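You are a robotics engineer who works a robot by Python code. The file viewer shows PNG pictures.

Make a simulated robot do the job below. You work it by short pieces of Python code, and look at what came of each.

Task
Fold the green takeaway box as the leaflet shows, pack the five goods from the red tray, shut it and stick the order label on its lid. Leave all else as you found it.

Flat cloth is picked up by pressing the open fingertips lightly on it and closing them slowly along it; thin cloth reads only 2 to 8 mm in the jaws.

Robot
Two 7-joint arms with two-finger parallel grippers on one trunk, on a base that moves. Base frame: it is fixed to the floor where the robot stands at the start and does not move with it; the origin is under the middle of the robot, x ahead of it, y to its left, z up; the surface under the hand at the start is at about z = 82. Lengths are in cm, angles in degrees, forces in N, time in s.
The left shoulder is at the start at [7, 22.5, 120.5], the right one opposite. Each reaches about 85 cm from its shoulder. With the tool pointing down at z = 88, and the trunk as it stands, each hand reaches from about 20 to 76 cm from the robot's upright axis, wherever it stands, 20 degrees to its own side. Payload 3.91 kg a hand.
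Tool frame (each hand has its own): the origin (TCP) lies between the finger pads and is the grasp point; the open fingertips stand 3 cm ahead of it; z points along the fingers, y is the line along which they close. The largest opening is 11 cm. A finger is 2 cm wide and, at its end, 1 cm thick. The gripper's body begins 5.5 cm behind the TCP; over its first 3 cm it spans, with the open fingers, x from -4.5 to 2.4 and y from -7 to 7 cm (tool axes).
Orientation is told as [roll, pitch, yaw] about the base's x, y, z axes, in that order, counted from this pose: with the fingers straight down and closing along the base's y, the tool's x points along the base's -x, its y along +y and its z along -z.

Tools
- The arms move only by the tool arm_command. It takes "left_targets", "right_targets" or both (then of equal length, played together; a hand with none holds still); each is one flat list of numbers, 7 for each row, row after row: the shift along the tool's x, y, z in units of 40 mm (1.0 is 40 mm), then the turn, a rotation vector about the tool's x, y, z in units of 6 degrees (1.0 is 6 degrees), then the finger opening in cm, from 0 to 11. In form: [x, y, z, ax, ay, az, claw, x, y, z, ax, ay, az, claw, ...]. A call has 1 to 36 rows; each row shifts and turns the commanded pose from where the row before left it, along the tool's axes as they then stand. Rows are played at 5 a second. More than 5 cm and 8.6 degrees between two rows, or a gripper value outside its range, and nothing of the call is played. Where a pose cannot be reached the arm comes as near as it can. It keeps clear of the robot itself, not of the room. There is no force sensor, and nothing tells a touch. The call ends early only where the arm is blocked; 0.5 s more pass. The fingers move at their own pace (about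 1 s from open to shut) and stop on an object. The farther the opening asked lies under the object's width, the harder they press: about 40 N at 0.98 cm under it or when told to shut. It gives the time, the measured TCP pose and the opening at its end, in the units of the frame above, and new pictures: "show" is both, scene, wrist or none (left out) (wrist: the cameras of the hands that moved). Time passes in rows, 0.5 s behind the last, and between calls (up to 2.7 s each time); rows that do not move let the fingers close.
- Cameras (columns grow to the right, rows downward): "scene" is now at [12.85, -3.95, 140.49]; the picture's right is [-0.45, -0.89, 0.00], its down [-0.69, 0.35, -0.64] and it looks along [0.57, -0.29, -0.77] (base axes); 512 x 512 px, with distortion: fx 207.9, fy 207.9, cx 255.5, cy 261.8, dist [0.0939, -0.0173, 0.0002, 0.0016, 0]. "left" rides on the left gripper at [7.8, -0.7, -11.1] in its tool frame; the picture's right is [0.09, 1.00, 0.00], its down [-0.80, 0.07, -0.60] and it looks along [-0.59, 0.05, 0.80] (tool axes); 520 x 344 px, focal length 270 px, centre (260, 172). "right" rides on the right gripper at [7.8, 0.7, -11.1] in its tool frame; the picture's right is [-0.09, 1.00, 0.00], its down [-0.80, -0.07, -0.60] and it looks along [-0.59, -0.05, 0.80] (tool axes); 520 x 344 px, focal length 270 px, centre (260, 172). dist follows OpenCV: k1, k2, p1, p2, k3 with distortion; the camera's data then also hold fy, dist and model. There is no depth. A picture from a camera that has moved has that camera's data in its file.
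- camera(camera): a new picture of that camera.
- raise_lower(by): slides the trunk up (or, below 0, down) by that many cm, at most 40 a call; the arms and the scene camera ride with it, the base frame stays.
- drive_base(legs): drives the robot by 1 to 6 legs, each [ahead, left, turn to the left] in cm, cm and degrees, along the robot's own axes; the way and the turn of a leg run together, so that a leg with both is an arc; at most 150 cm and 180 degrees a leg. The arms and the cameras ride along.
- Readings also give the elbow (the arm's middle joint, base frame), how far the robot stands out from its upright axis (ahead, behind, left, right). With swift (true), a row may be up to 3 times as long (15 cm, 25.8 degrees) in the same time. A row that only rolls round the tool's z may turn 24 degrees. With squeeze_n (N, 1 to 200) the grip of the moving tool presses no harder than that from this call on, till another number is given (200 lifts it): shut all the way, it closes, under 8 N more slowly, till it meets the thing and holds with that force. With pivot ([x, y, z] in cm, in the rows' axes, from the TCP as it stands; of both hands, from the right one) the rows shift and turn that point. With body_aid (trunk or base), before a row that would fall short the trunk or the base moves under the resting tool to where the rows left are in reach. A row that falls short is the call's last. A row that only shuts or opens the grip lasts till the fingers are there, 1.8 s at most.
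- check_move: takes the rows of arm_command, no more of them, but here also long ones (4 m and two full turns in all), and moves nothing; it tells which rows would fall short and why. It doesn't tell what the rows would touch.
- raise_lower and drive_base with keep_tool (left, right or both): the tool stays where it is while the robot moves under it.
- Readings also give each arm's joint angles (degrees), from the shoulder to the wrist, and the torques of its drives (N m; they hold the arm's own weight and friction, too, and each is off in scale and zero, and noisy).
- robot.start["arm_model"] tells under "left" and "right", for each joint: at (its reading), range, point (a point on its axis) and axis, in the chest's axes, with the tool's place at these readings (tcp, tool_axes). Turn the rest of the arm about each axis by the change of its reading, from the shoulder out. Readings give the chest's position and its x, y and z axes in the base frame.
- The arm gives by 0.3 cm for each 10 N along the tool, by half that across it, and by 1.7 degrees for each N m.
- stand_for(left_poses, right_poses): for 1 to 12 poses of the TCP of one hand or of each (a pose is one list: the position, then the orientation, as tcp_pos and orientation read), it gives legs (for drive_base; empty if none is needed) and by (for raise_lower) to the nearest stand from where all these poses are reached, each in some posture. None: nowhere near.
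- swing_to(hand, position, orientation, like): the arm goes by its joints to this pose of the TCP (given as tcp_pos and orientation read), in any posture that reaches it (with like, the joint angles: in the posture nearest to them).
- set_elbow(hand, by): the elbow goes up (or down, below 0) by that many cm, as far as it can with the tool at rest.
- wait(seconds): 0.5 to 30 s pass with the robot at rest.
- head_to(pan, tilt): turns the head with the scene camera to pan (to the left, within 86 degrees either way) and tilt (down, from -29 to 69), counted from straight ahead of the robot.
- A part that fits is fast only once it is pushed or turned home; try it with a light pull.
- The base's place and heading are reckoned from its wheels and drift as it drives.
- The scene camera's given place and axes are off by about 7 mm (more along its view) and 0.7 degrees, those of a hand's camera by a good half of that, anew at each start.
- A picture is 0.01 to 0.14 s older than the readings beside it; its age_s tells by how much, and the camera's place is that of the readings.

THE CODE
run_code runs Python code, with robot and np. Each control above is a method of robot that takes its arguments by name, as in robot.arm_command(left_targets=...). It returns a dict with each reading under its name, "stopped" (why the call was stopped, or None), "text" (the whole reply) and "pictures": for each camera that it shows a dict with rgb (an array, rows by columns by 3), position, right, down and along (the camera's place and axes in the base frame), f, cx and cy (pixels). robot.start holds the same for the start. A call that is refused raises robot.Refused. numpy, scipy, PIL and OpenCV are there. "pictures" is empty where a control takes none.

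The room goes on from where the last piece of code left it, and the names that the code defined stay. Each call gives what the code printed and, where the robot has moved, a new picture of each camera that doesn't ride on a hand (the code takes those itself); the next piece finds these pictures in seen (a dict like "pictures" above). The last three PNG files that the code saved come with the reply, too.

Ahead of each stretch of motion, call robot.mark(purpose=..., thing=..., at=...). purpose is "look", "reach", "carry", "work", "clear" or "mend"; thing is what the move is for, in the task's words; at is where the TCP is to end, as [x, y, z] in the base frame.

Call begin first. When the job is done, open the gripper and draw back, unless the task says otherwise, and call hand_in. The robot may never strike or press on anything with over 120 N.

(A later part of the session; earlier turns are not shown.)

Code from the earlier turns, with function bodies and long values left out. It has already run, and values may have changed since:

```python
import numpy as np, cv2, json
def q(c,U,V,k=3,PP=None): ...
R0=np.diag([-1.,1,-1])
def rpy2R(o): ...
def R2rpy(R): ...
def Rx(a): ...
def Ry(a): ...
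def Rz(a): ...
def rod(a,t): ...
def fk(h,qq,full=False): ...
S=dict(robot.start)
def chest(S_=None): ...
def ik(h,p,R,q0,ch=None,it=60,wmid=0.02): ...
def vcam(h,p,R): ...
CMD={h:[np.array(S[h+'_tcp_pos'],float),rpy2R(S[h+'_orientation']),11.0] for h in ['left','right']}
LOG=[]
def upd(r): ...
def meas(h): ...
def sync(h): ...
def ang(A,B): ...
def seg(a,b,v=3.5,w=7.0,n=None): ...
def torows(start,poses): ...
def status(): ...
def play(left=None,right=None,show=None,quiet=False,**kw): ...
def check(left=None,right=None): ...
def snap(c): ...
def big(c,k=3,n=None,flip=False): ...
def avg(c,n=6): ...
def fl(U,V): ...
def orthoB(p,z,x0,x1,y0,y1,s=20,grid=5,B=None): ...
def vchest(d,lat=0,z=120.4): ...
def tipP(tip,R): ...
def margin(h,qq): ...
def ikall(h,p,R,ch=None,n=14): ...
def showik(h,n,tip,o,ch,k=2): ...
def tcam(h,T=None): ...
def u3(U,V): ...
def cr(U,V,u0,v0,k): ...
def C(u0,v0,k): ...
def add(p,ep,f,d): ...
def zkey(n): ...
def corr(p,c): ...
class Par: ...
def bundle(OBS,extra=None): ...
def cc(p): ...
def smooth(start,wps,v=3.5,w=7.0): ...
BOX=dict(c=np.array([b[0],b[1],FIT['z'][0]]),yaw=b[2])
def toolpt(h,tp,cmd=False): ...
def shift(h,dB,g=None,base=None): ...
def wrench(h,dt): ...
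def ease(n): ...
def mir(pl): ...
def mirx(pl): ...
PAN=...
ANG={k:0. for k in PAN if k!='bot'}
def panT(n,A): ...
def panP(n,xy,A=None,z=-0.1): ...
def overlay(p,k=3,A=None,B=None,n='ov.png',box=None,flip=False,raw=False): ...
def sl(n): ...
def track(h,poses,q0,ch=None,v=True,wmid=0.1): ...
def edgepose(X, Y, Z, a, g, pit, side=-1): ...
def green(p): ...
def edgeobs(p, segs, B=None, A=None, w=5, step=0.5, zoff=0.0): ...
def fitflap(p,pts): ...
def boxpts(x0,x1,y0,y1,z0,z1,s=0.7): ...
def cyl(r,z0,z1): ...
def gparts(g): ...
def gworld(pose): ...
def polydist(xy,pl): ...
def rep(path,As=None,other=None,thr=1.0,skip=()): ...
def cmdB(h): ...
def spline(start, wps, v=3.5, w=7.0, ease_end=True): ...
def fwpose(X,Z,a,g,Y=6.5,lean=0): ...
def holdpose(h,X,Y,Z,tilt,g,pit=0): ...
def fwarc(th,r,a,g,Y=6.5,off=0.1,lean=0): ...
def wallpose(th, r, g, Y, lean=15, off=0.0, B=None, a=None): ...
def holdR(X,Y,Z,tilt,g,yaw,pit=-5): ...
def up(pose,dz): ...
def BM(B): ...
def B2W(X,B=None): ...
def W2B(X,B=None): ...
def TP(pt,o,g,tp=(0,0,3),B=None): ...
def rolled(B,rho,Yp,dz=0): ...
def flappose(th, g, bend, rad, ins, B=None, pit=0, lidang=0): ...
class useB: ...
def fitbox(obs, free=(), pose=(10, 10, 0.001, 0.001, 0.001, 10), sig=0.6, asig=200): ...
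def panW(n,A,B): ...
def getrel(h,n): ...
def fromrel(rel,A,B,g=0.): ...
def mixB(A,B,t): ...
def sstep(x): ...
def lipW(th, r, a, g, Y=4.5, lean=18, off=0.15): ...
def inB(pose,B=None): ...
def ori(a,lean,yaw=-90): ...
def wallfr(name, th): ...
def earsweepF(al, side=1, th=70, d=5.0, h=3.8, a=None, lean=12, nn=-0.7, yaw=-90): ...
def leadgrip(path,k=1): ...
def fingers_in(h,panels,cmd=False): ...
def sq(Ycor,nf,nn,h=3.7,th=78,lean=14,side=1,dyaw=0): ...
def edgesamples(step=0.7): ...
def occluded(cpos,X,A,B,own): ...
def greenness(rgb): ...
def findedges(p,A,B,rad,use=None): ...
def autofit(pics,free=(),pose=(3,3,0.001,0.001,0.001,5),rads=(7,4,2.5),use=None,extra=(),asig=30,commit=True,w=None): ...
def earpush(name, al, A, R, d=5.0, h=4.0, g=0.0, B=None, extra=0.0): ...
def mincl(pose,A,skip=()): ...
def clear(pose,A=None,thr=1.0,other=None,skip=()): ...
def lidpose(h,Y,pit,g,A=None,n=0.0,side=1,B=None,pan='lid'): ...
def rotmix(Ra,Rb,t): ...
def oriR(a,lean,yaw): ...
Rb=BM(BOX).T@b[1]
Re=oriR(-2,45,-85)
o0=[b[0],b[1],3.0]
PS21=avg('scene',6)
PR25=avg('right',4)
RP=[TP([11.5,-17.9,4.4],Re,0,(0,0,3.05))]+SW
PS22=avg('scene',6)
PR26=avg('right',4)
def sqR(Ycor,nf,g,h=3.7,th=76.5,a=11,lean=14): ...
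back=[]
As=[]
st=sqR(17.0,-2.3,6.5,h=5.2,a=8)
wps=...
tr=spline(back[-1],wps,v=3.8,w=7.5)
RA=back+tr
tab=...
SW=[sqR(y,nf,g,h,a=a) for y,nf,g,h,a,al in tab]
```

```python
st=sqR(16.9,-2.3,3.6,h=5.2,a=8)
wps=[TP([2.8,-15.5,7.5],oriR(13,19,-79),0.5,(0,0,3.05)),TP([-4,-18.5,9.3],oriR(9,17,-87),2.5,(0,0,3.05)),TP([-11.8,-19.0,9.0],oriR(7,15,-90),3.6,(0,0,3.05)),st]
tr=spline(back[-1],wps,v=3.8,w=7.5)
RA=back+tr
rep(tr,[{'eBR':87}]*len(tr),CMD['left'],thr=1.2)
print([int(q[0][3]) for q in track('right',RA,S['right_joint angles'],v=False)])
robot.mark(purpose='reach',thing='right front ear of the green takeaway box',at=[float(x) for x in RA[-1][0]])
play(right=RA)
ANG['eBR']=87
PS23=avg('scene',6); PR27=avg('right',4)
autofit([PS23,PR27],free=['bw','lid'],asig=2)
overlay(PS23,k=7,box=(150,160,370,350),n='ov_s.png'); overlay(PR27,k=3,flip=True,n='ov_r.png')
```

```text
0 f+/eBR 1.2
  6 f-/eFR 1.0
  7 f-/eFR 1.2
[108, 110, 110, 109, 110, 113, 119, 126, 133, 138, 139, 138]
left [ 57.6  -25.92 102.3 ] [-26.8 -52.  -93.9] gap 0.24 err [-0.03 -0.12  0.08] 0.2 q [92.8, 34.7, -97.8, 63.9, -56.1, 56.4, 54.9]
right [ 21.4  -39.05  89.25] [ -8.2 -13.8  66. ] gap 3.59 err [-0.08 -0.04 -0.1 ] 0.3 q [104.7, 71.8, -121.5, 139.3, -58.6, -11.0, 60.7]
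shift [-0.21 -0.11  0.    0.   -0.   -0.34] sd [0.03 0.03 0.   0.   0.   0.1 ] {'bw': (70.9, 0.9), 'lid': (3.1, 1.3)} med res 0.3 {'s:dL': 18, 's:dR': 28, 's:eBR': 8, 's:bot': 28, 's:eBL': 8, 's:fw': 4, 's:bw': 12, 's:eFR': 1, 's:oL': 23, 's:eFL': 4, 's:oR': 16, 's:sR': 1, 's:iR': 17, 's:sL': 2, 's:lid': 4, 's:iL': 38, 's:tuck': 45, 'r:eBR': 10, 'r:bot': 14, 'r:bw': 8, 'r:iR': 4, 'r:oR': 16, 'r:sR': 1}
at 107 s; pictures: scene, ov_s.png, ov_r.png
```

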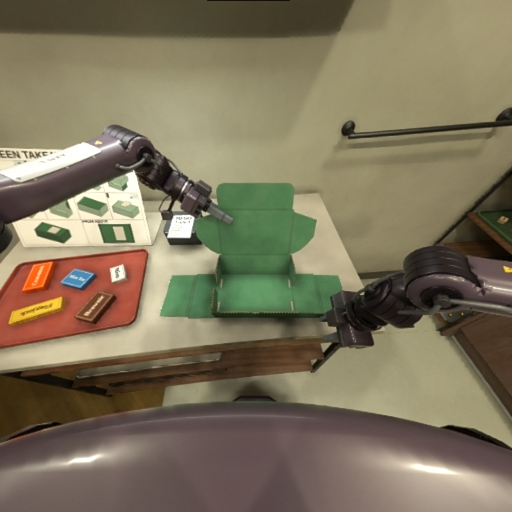

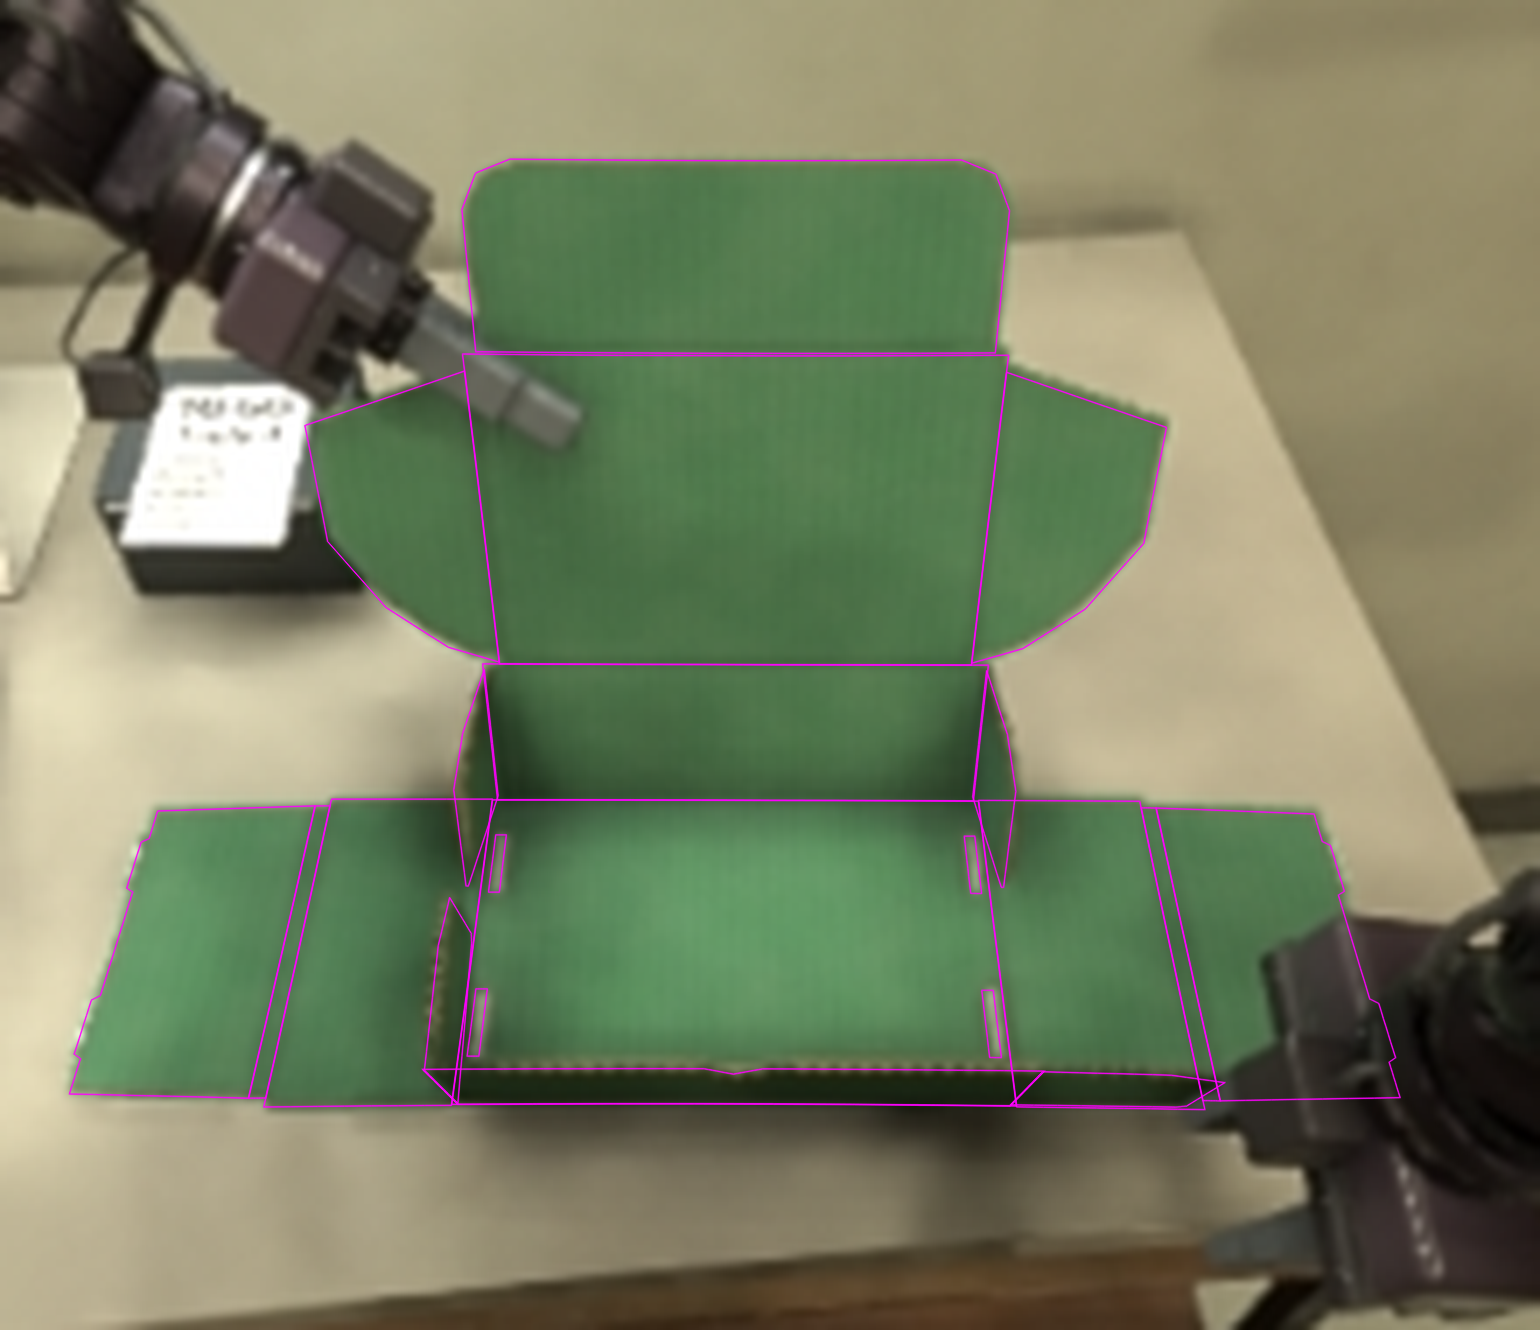

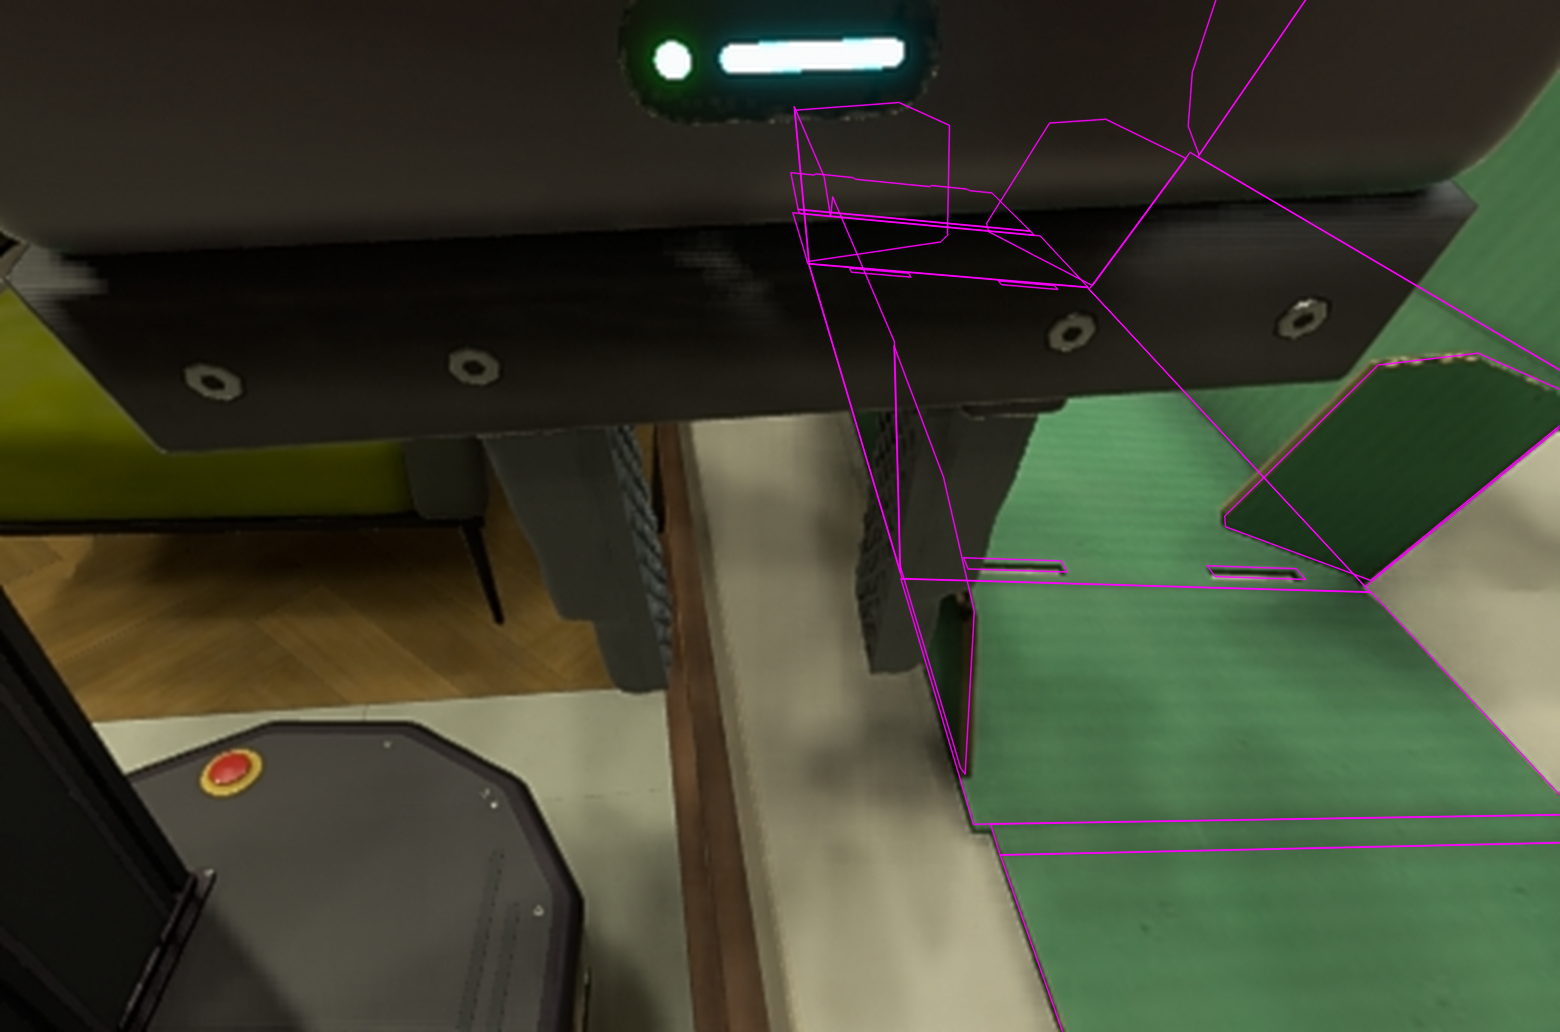

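```python
tab=[(16.5,-1.6,4.3,4.2,8,-5),(16.3,-0.3,5.2,3.8,9,8),(15.9,1.2,6.0,3.7,10,26),(15.0,2.5,6.5,3.7,11,45),(13.7,3.6,6.5,3.7,12,65),(12.1,4.3,6.5,3.7,13,85),(10.5,4.6,6.5,3.7,13,103),(9.2,4.2,5.9,3.7,13,120),(8.2,3.5,4.7,3.7,13,135),(7.6,2.6,3.2,3.7,13,148),(7.3,1.6,1.8,3.7,13,161),(7.2,1.05,0.95,3.7,13,170)]
SW=[sqR(y,nf,g,h,a=a) for y,nf,g,h,a,al in tab]
for i,g in enumerate([5.4,6.3,6.5]): SW[i][2]=g
SW.append([SW[-1][0],SW[-1][1],0.95])
robot.mark(purpose='work',thing='right front ear of the green takeaway box (fold in)',at=[float(x) for x in SW[-1][0]])
play(right=SW,squeeze_n=25)
ANG['eFR']=172
PS24=avg('scene',6); PR28=avg('right',4)
autofit([PS24,PR28],free=['bw','lid'],asig=2)
overlay(PS24,k=7,box=(150,160,370,350),n='ov_s.png'); overlay(PR28,k=3,flip=True,n='ov_r.png')
```

```text
left [ 57.75 -25.9  102.35] [-27.  -51.9 -94. ] gap 0.24 err [ 0.12 -0.1   0.13] 0.3 q [93.0, 34.7, -98.0, 63.9, -56.3, 56.7, 54.8]
right [ 29.78 -32.25  88.7 ] [-13.5 -13.6  67.1] gap 2.32 err [ 0.14 -0.01 -0.07] 0.1 q [99.0, 45.3, -115.3, 130.9, -55.2, -18.2, 77.8]
shift [ 0.04  0.07 -0.    0.    0.   -0.12] sd [0.04 0.02 0.   0.   0.   0.11] {'bw': (70.7, 1.0), 'lid': (3.8, 1.3)} med res 0.28 {'s:dL': 17, 's:dR': 28, 's:eBR': 6, 's:bot': 12, 's:eBL': 7, 's:fw': 4, 's:bw': 12, 's:oL': 21, 's:oR': 7, 's:eFL': 5, 's:sR': 1, 's:iR': 11, 's:sL': 2, 's:lid': 4, 's:iL': 39, 's:tuck': 44, 'r:eBR': 5, 'r:bw': 4, 'r:oR': 5, 'r:bot': 10}
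at 110 s; pictures: scene, ov_s.png, ov_r.png
```

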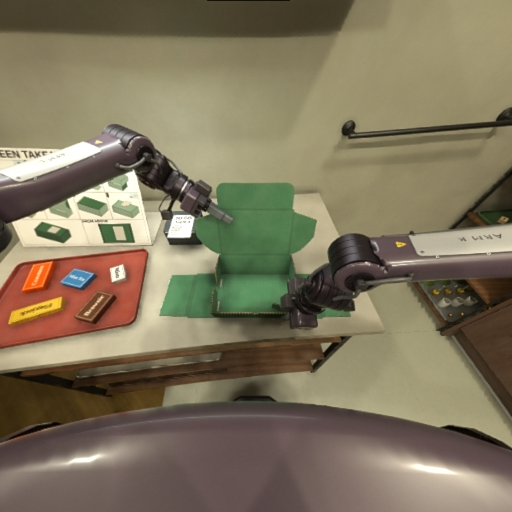

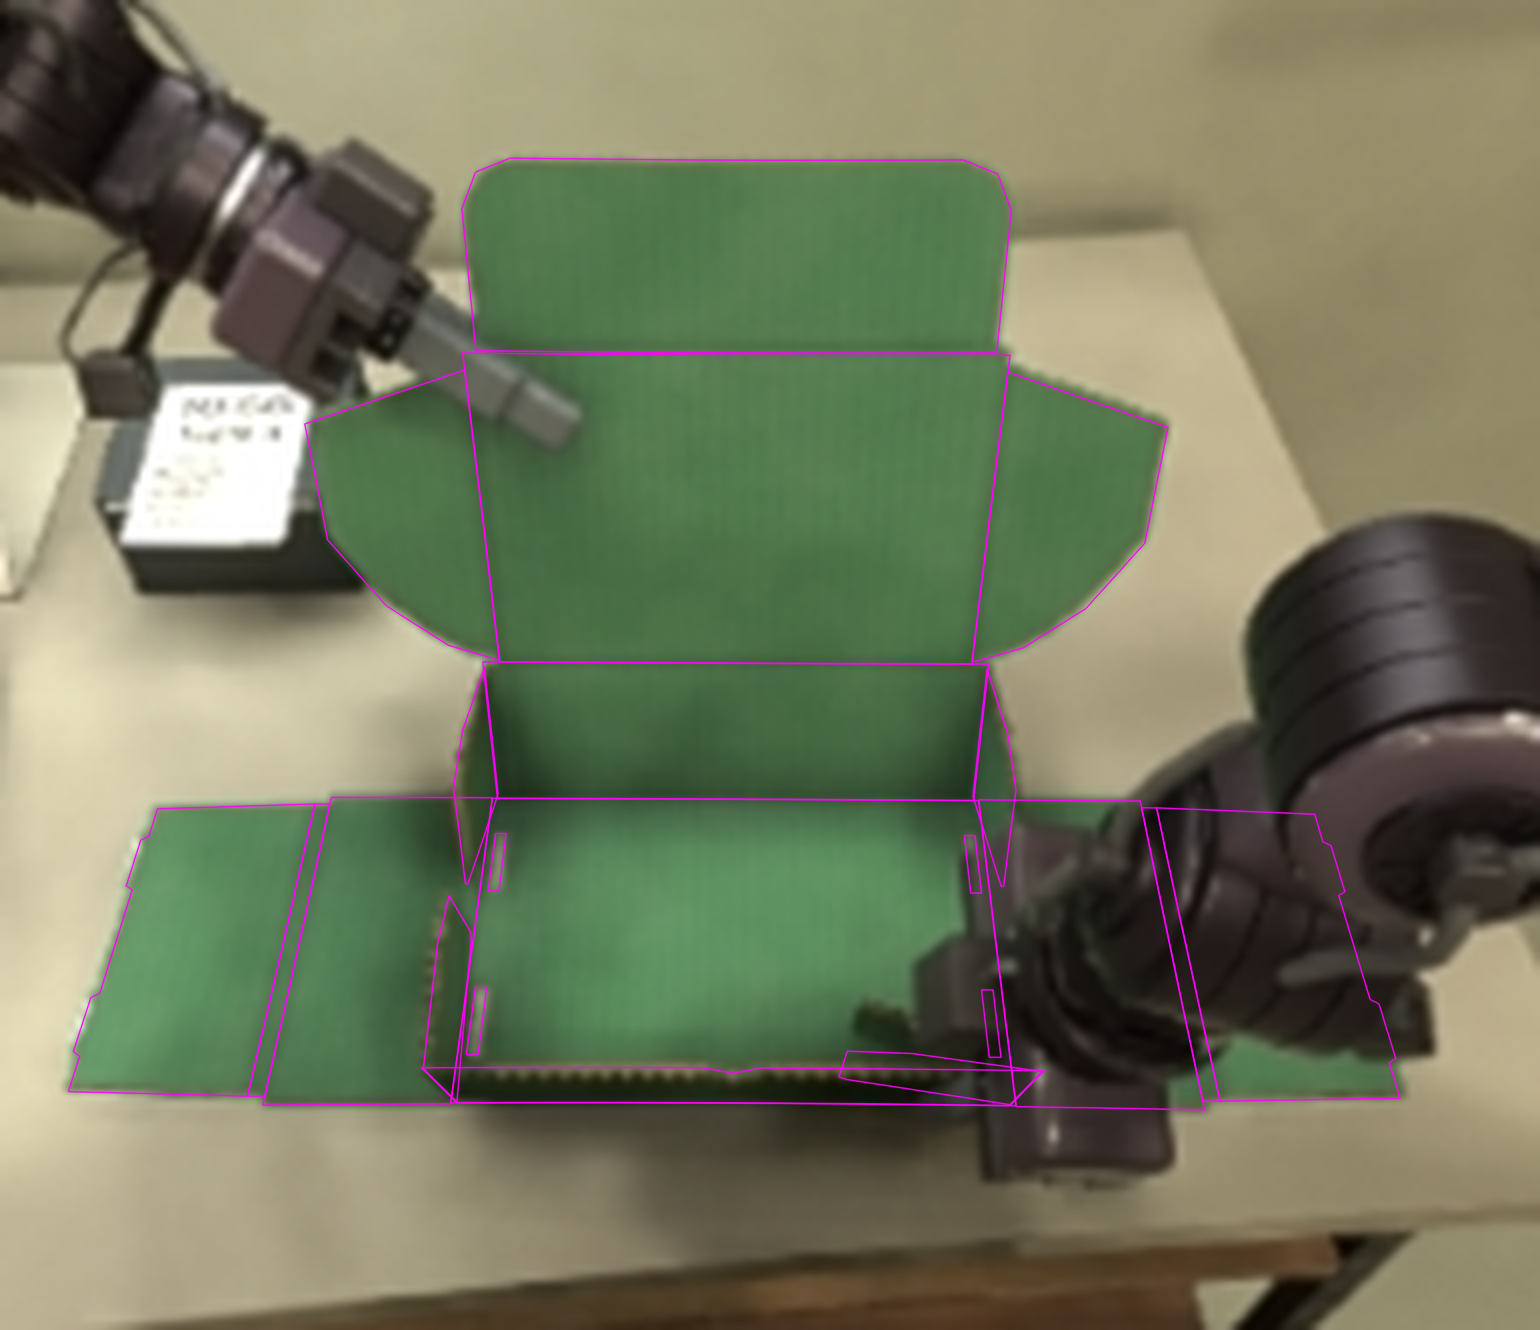

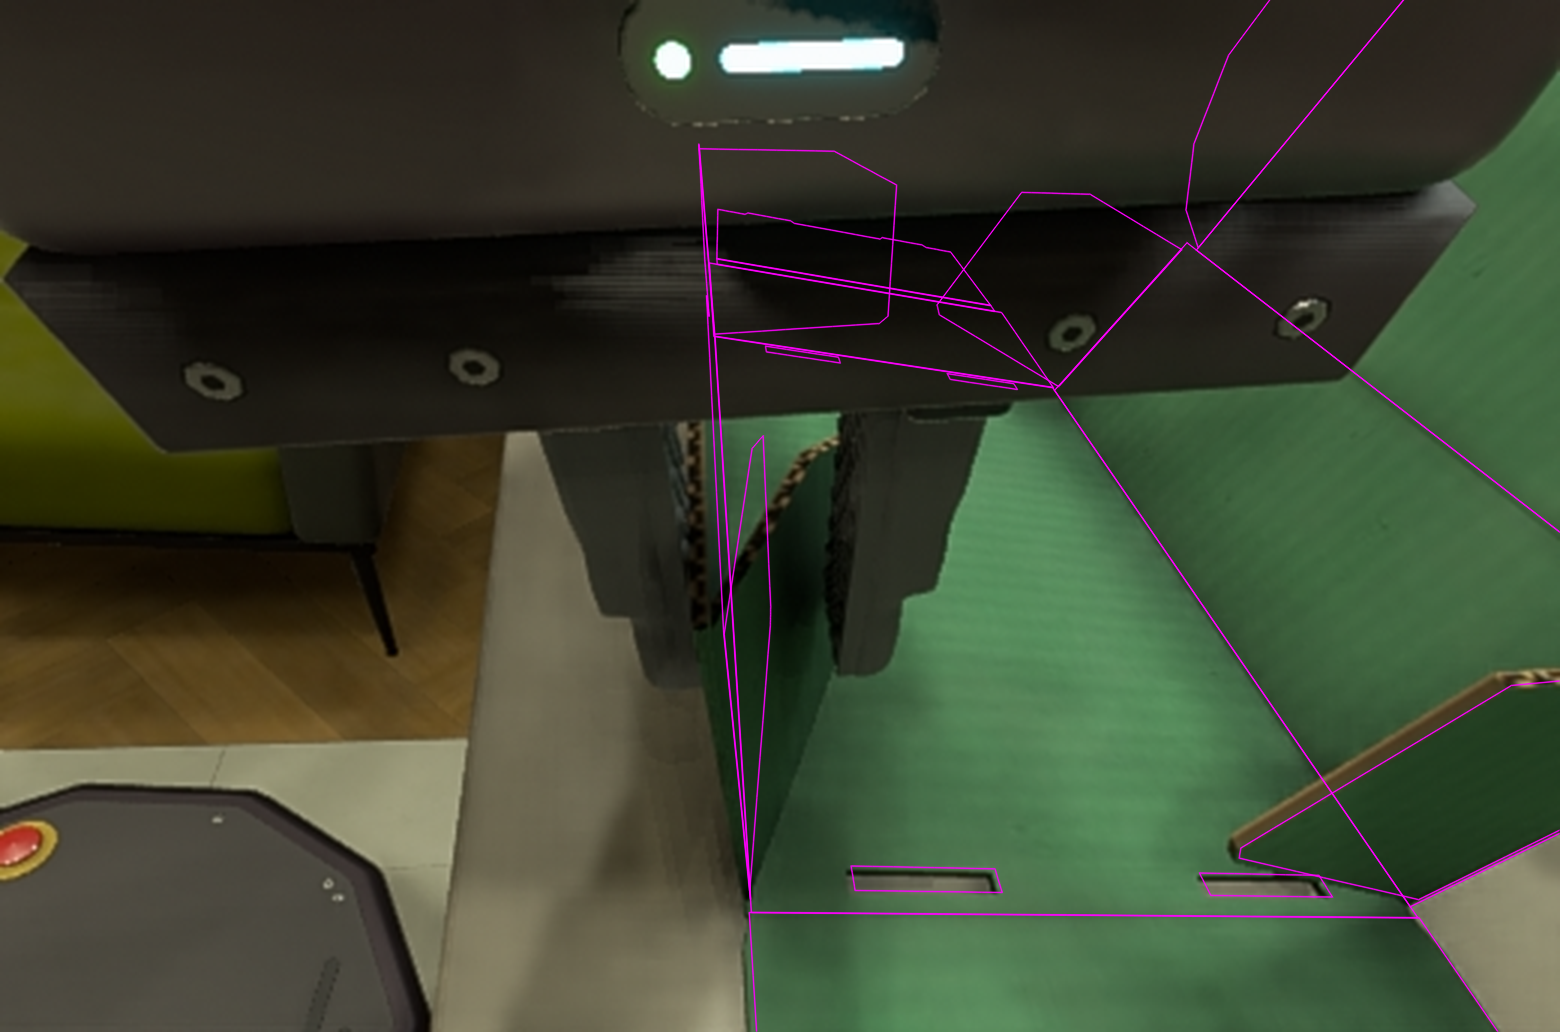

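```python
PR29=avg('right',3); overlay(PR29,k=2,flip=True,n='ov_r.png')
ANG.update(eBR=86,eBL=86.5,eFR=89)
def wingA(side,phi,psi):
    s='L' if side>0 else 'R'; return {'o'+s:phi,'s'+s:psi/2,'i'+s:psi/2}
def oriW(side,lam,pit=0,yaw=0): return Rx(-side*lam)@Ry(-pit)@Rz(yaw)@R0   # closing axis in the Y-Z plane, leaning outward by lam
def wingpose(side,phi,psi,lam,r2=4.6,g=None,X=-0.3,B=None,gap=0.0,pit=0):
    s='L' if side>0 else 'R'; A=dict(ANG,**wingA(side,phi,psi)); R=oriW(side,lam,pit)
    Ri,ti=panT('i'+s,A); Ro,to=panT('o'+s,A); sg=-side   # inner finger is tool +y for the right wing
    F=gparts(0)['f+']*[1,sg,1]-[0,0,3.05]
    pt=Ri@np.array([X,side*(20.25+r2),-0.1])+ti; no=-Ri[:,2]
    L=(pt+F@R.T-ti)@Ri; m=polydist(L[:,:2],PAN['i'+s][3])<0.2
    tip=pt+no*((L[m,2]+0.1).max()+0.11)     # inner pad's tip
    h1=None
    if g is None:
        Fo=gparts(0)['f+']*[1,-sg,1]-[0,0,3.05]
        for g in np.arange(11,-0.01,-0.02):
            L=(tip+(Fo+[0,-sg*g,0])@R.T-to)@Ro; m=(polydist(L[:,:2],PAN['o'+s][3])<0.1)
            if m.any() and (L[m,2]+0.1).max()>-0.11-gap: h1=abs(L[m][np.argmax(L[m,2]),1])-11.8; break
    return TP(tip,R,g,(0,sg*g/2,3.05),B),h1
ANG0=dict(ANG)
for phi,psi,lam in [(0,0,50),(15,6,50),(30,16,50),(45,32,50),(60,52,50),(72,72,50),(82,90,48),(88,108,38),(90,125,28),(90,142,19),(90,160,10),(90,172,4),(90,180,0)]:
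    p,h1=wingpose(-1,phi,psi,lam); A=dict(ANG,bw=86,lid=2,**wingA(-1,phi,psi))
    print(phi,psi,lam,'tip',W2B(p[0]+p[1]@[0,p[2]/2,3.05]),'g',round(p[2],2),h1 and round(h1,1),clear(p,A,1.0,None,('iR','oR','sR')))
```

```text
0 0 50 tip [ -0.3  -24.85  -4.72] g 0.0 None ['f+/table -4.5', 'f-/table -5.2', 'body/table -1.3']
15 6 50 tip [ -0.3  -25.18   1.33] g 0.0 None ['f-/table 0.8']
30 16 50 tip [ -0.3  -22.98   6.82] g 0.0 None []
45 32 50 tip [ -0.3  -19.46  10.29] g 0.0 None []
60 52 50 tip [ -0.3  -14.36  11.72] g 0.0 None []
72 72 50 tip [ -0.3  -10.32  10.73] g 5.74 6.8 []
82 90 48 tip [-0.3  -7.91  8.88] g 6.8 4.0 ['f-/eBR 0.4', 'f-/eFR 0.7']
88 108 38 tip [-0.3  -7.06  6.91] g 6.28 3.1 ['f-/eBR -0.0', 'f-/eFR 0.3']
90 125 28 tip [-0.3  -7.34  5.42] g 5.16 3.1 ['f-/eBR 0.0', 'f-/eFR 0.2']
90 142 19 tip [-0.3  -8.21  4.31] g 3.9 3.1 ['f-/eBR 0.0', 'f-/eFR 0.2']
90 160 10 tip [-0.3  -9.42  3.48] g 2.52 3.1 ['f-/eBR 0.0', 'f-/eFR 0.2']
90 172 4 tip [ -0.3  -10.34   3.15] g 1.56 3.1 ['f-/eBR 0.0', 'f-/eFR 0.2']
90 180 0 tip [ -0.3  -10.98   3.04] g 0.92 7.6 ['f+/eBR 0.9', 'f-/eBR 0.0', 'f+/eFR 0.5', 'f-/eFR 0.2']
at 110 s; pictures: ov_r.png
```

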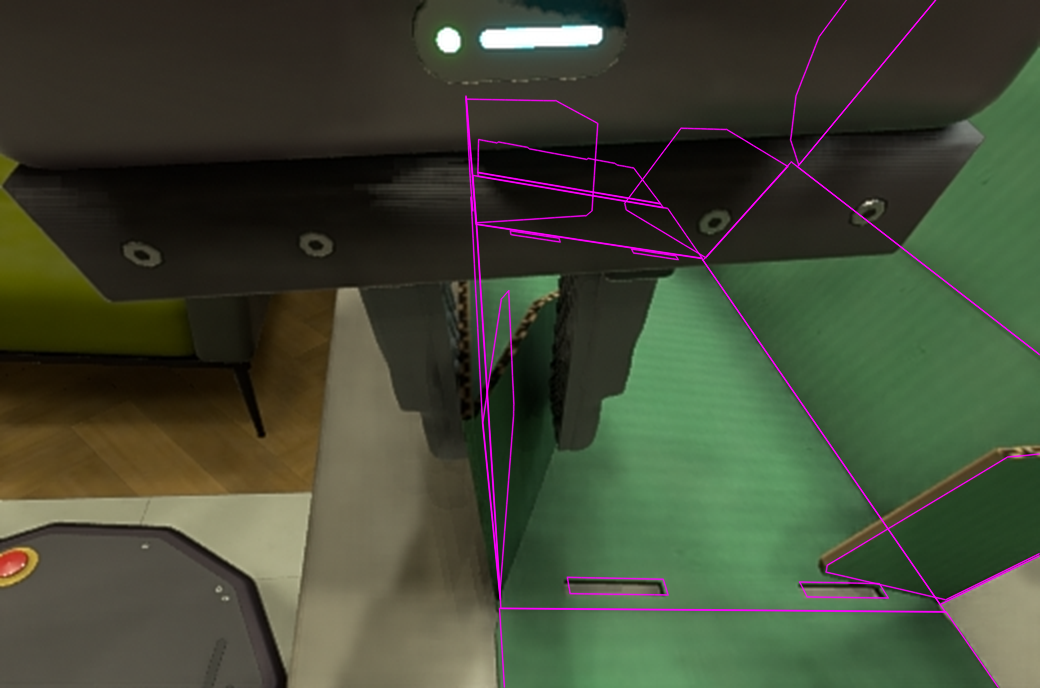

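```python
print(LOG[-1]['text'][:200])
relL=getrel('left','lid'); print(relL[1])
b=CMD['right']
R0_=[[b[0],b[1],1.25]]
rel=[sqR(7.5,2.0,2.4,a=13),sqR(8.2,3.5,4.6,a=13),sqR(9.3,4.3,5.9,a=13),sqR(10.8,4.7,6.2,a=13)]
for p,g in zip(rel,(4.0,5.6,6.2,6.2)): p[2]=g
Ra=oriR(13,14,-90); Re=oriW(-1,50)
wps=[TP([-6.3,-14.5,5.5],rotmix(Ra,Re,0.08),5,(0,0,3.05)),TP([-4.5,-21,8.0],rotmix(Ra,Re,0.35),1.5,(0,0,3.05)),TP([-2,-28,7.5],rotmix(Ra,Re,0.7),0,(0,0,3.05)),TP([-0.5,-30.3,4.0],rotmix(Ra,Re,0.92),0,(0,0,3.05)),TP([-0.3,-29.8,1.7],Re,0,(0,0,3.05))]
tr=spline(rel[-1],wps,v=3.8,w=7.8)
RA=R0_+rel+tr; print(len(RA),ang(Ra,Re))
wp=[wingpose(-1,*x)[0] for x in [(15,6,50),(30,16,50),(45,32,50),(60,52,50),(72,72,50),(82,90,48),(88,108,38),(90,125,28),(90,142,19),(90,160,10),(90,180,0)]]
track('right',RA+wp,S['right_joint angles']);
check(right=RA+wp)
```

```text
clock: 110.5
left_tcp_pos: [57.75, -25.9, 102.35]
left_orientation: [-27.0, -51.9, -94.0]
left_finger_gap: 0.24
left_joint angles: [93.0, 34.7, -98.0, 63.9, -56.3, 56.7, 54.8]
left_joint torques: [19.
[28.63  9.14  0.11]
20 102.52441804186299
0 [  86   49 -101  130  -63  -20   74] 0.0 0.0 m 14
1 [  86   49 -101  129  -64  -20   73] 0.0 0.0 m 15
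2 [  85   51 -100  129  -64  -20   72] 0.0 0.0 m 15
3 [ 85  53 -99 129 -64 -19  69] 0.0 0.0 m 15
4 [ 84  57 -98 130 -63 -18  66] 0.0 0.0 m 14
5 [ 85  61 -96 129 -64 -12  67] 0.0 0.0 m 15
6 [ 86  65 -94 127 -65  -6  68] 0.0 0.0 m 17
7 [ 86  68 -93 124 -66   1  70] 0.0 0.0 m 18
8 [ 86  71 -92 121 -67   6  72] 0.0 0.0 m 17
9 [ 86  72 -92 118 -68  11  74] 0.0 0.0 m 16
10 [ 86  74 -92 114 -68  16  76] 0.0 0.0 m 16
11 [ 85  74 -92 110 -68  20  78] 0.0 0.0 m 16
12 [ 85  75 -92 105 -69  25  79] 0.0 0.0 m 15
13 [ 84  75 -92 101 -69  29  81] 0.0 0.0 m 15
14 [ 83  75 -93  96 -69  33  84] 0.0 0.0 m 15
15 [ 82  74 -93  92 -68  36  87] 0.0 0.0 m 16
16 [ 80  73 -94  87 -67  40  90] 0.0 0.0 m 17
17 [ 77  72 -94  83 -64  43  94] 0.0 0.0 m 20
18 [ 72  71 -93  81 -60  46 100] 0.0 0.0 m 24
19 [ 69  71 -91  80 -58  46 103] 0.0 0.0 m 26
20 [ 65  70 -87  87 -53  41 110] 0.0 0.0 m 31
21 [ 68  73 -82  95 -57  39 117] 0.0 0.0 m 27
22 [ 69  73 -79 101 -57  36 125] 0.0 0.0 m 27
23 [ 69  69 -76 106 -55  31 133] 0.0 0.0 m 29
24 [ 65  65 -76 105 -52  27 132] 0.0 0.0 m 32
25 [ 63  62 -76 104 -51  22 132] 0.0 0.0 m 33
26 [ 66  57 -77 105 -59  13 136] 0.0 0.0 m 25
27 [ 71  51 -80 105 -66   5 141] 0.0 0.0 m 18
28 [ 76  46 -85 104 -72   0 146] 0.0 0.0 m 12
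29 [ 82  40 -91 102 -76  -2 151] 0.0 0.0 m 8
30 [  90   32 -100  100  -80   -2  157] 0.0 0.0 m 4
every row is in reach
at 110 s; pictures: scene
```

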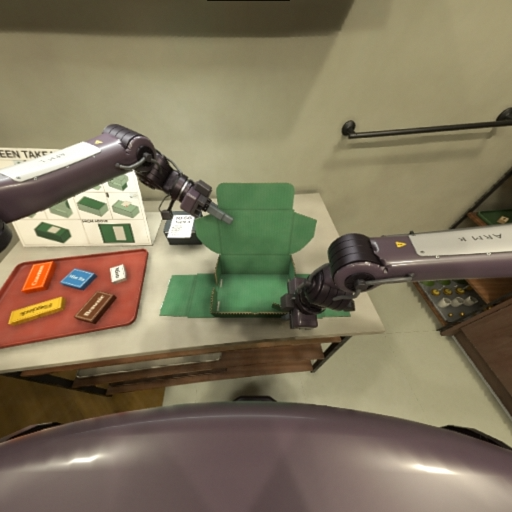

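```python
B_flat=dict(BOX); A_flat=dict(ANG)
n=len(RA); i=np.arange(n)
t1=np.clip((i-4)/11,0,1); t1=t1*t1*(3-2*t1); t2=np.clip((i-9)/9,0,1); t2=t2*t2*(3-2*t2)
Bs=[rolled(B_flat,-7.5*t,11.8) for t in t2]
As=[dict(bw=ANG['bw']+(86.5-ANG['bw'])*t,lid=ANG['lid']+(2.5-ANG['lid'])*t,oL=7.5*u) for t,u in zip(t1,t2)]
LP=[fromrel(relL,A,B) for A,B in zip(As,Bs)]
for k in range(5,n):
    with useB(Bs[k]): c=clear(RA[k],dict(ANG,**As[k]),1.5,LP[k])
    if c: print(k,c)
check(left=LP,right=RA)
```

```text
5 ['f+/fw 0.8', 'f+/eFR 0.8', 'f-/eFR 1.1']
19 ['f-/table 1.2']
every row is in reach
at 110 s; pictures: scene
```

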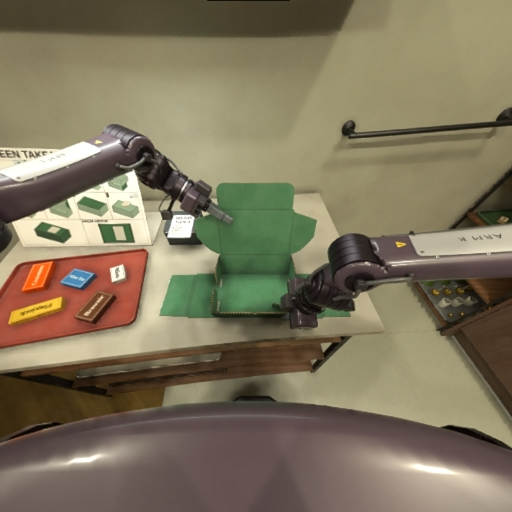

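```python
robot.mark(purpose='work',thing='right front ear of the green takeaway box (set its crease)',at=[float(x) for x in R0_[0][0]])
play(right=R0_,squeeze_n=200)
if S['right_finger_gap']<1.45:
    robot.mark(purpose='reach',thing='right side wall of the green takeaway box',at=[float(x) for x in RA[-1][0]])
    play(left=LP[1:],right=RA[1:])
    BOX.update(Bs[-1]); ANG.update(As[-1]); ANG['oR']=-2
    PS25=avg('scene',6); PR30=avg('right',4); PL33=avg('left',3)
    autofit([PS25,PR30],free=['bw','lid','oR','oL'],asig=4,pose=(2,2,0.2,2,1,3))
    overlay(PS25,k=7,box=(150,160,370,350),n='ov_s.png'); overlay(PR30,k=3,flip=True,n='ov_r.png')
```

```text
left [ 57.78 -25.91 102.37] [-26.7 -51.9 -94.1] gap 0.24 err [ 0.15 -0.11  0.15] 0.1 q [93.0, 34.8, -97.8, 64.0, -56.2, 56.5, 54.8]
right [ 29.74 -32.25  88.74] [-13.4 -13.5  67.1] gap 1.09 err [ 0.1  -0.01 -0.03] 0.1 q [99.1, 45.2, -115.2, 130.9, -55.4, -18.0, 78.0]
left [ 54.12 -21.13 103.29] [  -3.3  -62.3 -112.6] gap 0.24 err [ 0.11 -0.19  0.06] 0.4 q [83.5, 56.2, -86.4, 90.8, -43.8, 44.7, 53.5]
right [ 27.   -57.04  85.91] [ 50.3   0.1 -26.2] gap 0.0 err [ 0.04 -0.32 -0.  ] 0.3 q [82.8, 71.3, -110.3, 82.7, -48.1, 49.7, 109.1]
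shift [-0.19 -0.33  0.08 -0.03  0.41  0.58] sd [0.05 0.06 0.08 0.19 0.36 0.14] {'bw': (84.6, 0.6), 'lid': (5.0, 0.8), 'oR': (-0.3, 0.4), 'oL': (8.7, 0.9)} med res 0.26 {'s:dL': 17, 's:dR': 28, 's:bot': 8, 's:eBL': 7, 's:fw': 6, 's:bw': 15, 's:oL': 19, 's:oR': 21, 's:eFL': 7, 's:sR': 2, 's:iR': 34, 's:sL': 2, 's:lid': 5, 's:iL': 37, 's:tuck': 45, 'r:dL': 7, 'r:eBR': 7, 'r:bot': 1, 'r:eBL': 3, 'r:bw': 6, 'r:iR': 10, 'r:oR': 11, 'r:sR': 3, 'r:dR': 6}
at 115 s; pictures: scene, ov_s.png, ov_r.png
```

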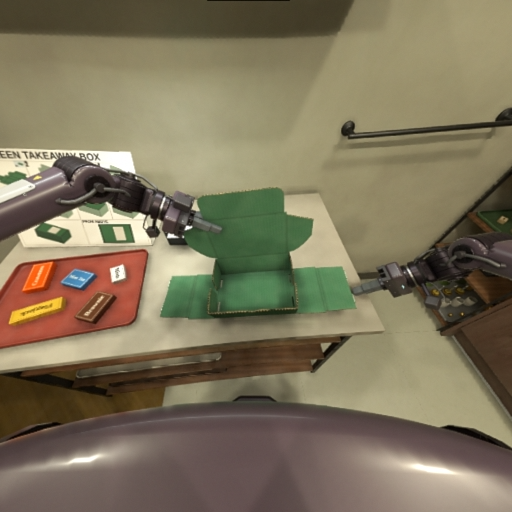

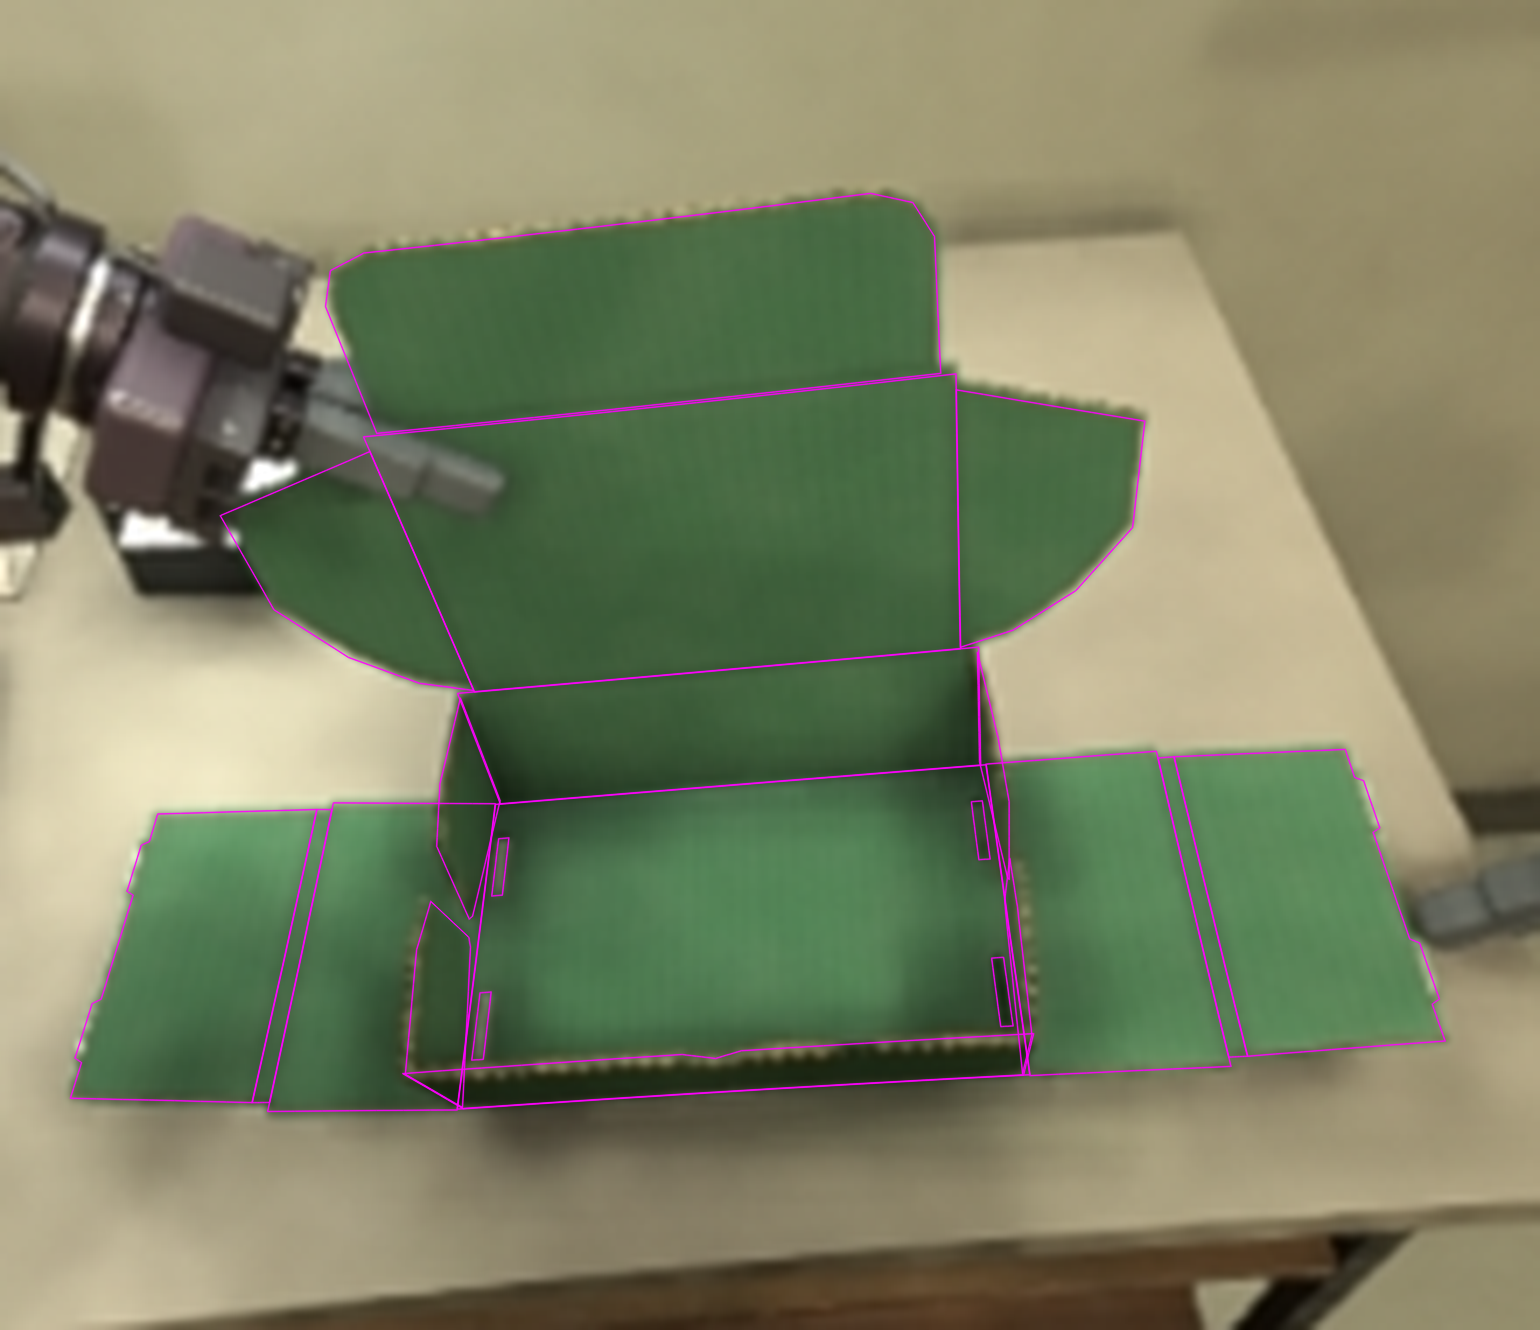

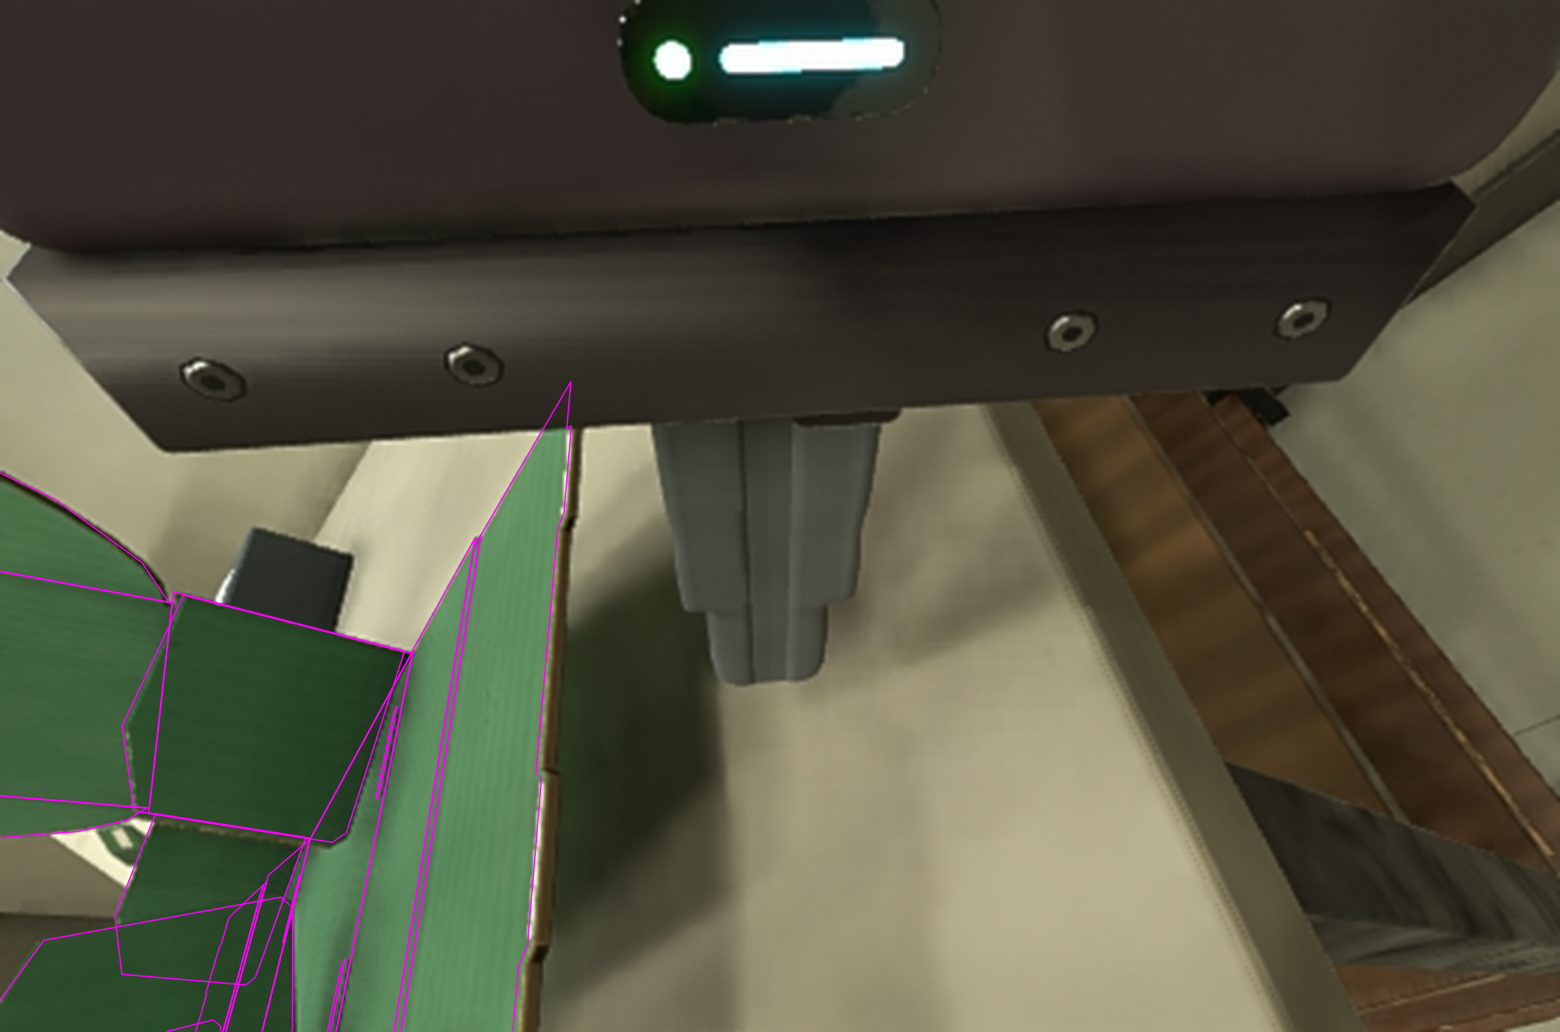

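```python
def Mc(t): return np.minimum(t,6+0.45*t)
def fang(phi,psi,r2=4.6):
    f,p=np.radians([phi,psi]); H1=7.74*np.array([np.cos(f),np.sin(f)]); H2=H1+.7*np.array([np.cos(f+p/2),np.sin(f+p/2)]); e=np.array([np.cos(f+p),np.sin(f+p)]); Cc=H2+r2*e; Hm=(H1+H2)/2
    F=np.linalg.solve([[-Cc[1],Cc[0]],[-(Cc-Hm)[1],(Cc-Hm)[0]]],[Mc(phi)*15.5,Mc(psi/2)*14.7]); n=np.array([-e[1],e[0]])
    return round(float(np.degrees(np.arctan2(F@e,F@n)))),round(float(np.linalg.norm(F)*0.0114),2)
for x in [(9,4),(20,10),(31,18),(42,29),(42,20),(53,42),(53,30),(64,57),(64,45),(73,72),(73,62),(82,90)]: print(x,fang(*x))
B_roll=dict(BOX); B_fl=rolled(dict(yaw=BOX['yaw'],c=BOX['c'],roll=BOX['roll']),0,11.8); B_fl['c'][2]=82.25; B_fl['pitch']=0.
print(B_roll,B_fl,B_flat)
fingers_in('left',['lid']); print(W2B(CMD['right'][0]+CMD['right'][1]@[0,0,3.05]))
```

```text
(9, 4) (87, 1.33)
(20, 10) (64, 0.39)
(31, 18) (-25, 0.34)
(42, 29) (-24, 0.47)
(42, 20) (9, 0.34)
(53, 42) (-11, 0.54)
(53, 30) (3, 0.43)
(64, 57) (1, 0.64)
(64, 45) (5, 0.55)
(73, 72) (11, 0.77)
(73, 62) (10, 0.69)
(82, 90) (23, 0.96)
{'yaw': np.float64(-25.596320375025726), 'roll': np.float64(-7.532008528765344), 'c': array([ 41.15, -28.1 ,  83.87]), 'pitch': np.float64(0.4136446530694306)} {'yaw': np.float64(-25.596320375025726), 'roll': 0, 'c': array([ 41.09, -28.22,  82.25]), 'pitch': 0.0} {'yaw': np.float64(-26.179468767832425), 'roll': np.float64(-3.6711059109913065e-05), 'c': array([ 41.41, -28.01,  82.25]), 'pitch': np.float64(7.669245751822342e-06)}
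lid f+ [array([27.77,  6.18, -0.14]), array([26.13,  7.33, -0.12])]
lid f- [array([27.77,  6.18,  0.1 ]), array([26.13,  7.33,  0.12])]
[ -0.38 -29.35  -3.8 ]
at 115 s; pictures: none, as the robot has not moved
```

```python
ANG.update(bw=84.6,lid=5.0,oR=0,oL=0,eFR=88)
sch=[(7.5,0,0,None),(7.3,5,2,0),(6.5,14,6,0),(5.2,24,11,1.0),(3.8,34,17,2.6),(2.4,44,25,4.4),(1.1,54,37,6.0),(0.3,64,52,6.8),(0,73,70,6.9),(0,79,83,6.9),(0,83,92,6.9)]
RP=[];LP=[]
for k,(rho,phi,psi,g) in enumerate(sch):
    Bk=rolled(B_fl,-rho,11.8); lam=50+rho-(0,0,0,0,0,0,0,0,0,1.5,3.5)[k]
    if g is None: p=TP([-0.3,-27.6,1.6],oriW(-1,50),0,(0,0,3.05),B_fl)
    else: p,_=wingpose(-1,phi,psi,lam,g=g,B=Bk)
    RP.append(p); LP.append(fromrel(relL,dict(bw=86.5,lid=2.5),rolled(B_flat,-rho,11.8)))
    with useB(Bk): c=clear(p,dict(ANG,**wingA(-1,phi,psi)),1.0,LP[-1],('iR',))
    print(k,W2B(p[0]+p[1]@[0,p[2]/2,3.05],B_fl),p[2],c)
RP=leadgrip(RP)
check(left=LP,right=RP)
```

```text
0 [ -0.3 -27.6   1.6] 0.0 []
1 [ -0.3  -25.09   2.77] 0.0 []
2 [ -0.3  -24.72   5.49] 0.0 []
3 [ -0.3  -23.2    8.42] 1.0 []
4 [ -0.3  -21.8    9.91] 2.6 []
5 [ -0.3  -19.78  11.18] 4.4 []
6 [ -0.3  -16.92  12.  ] 6.0 []
7 [ -0.3  -13.4   11.97] 6.8 []
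8 [ -0.3  -10.24  10.83] 6.9 ['f-/oR 1.0']
9 [-0.3  -8.58  9.64] 6.9 ['f-/oR 0.4']
10 [-0.3  -7.72  8.64] 6.9 ['f-/eBR 0.4', 'f-/eFR 0.6', 'f-/oR 0.1']
every row is in reach
at 115 s; pictures: scene
```

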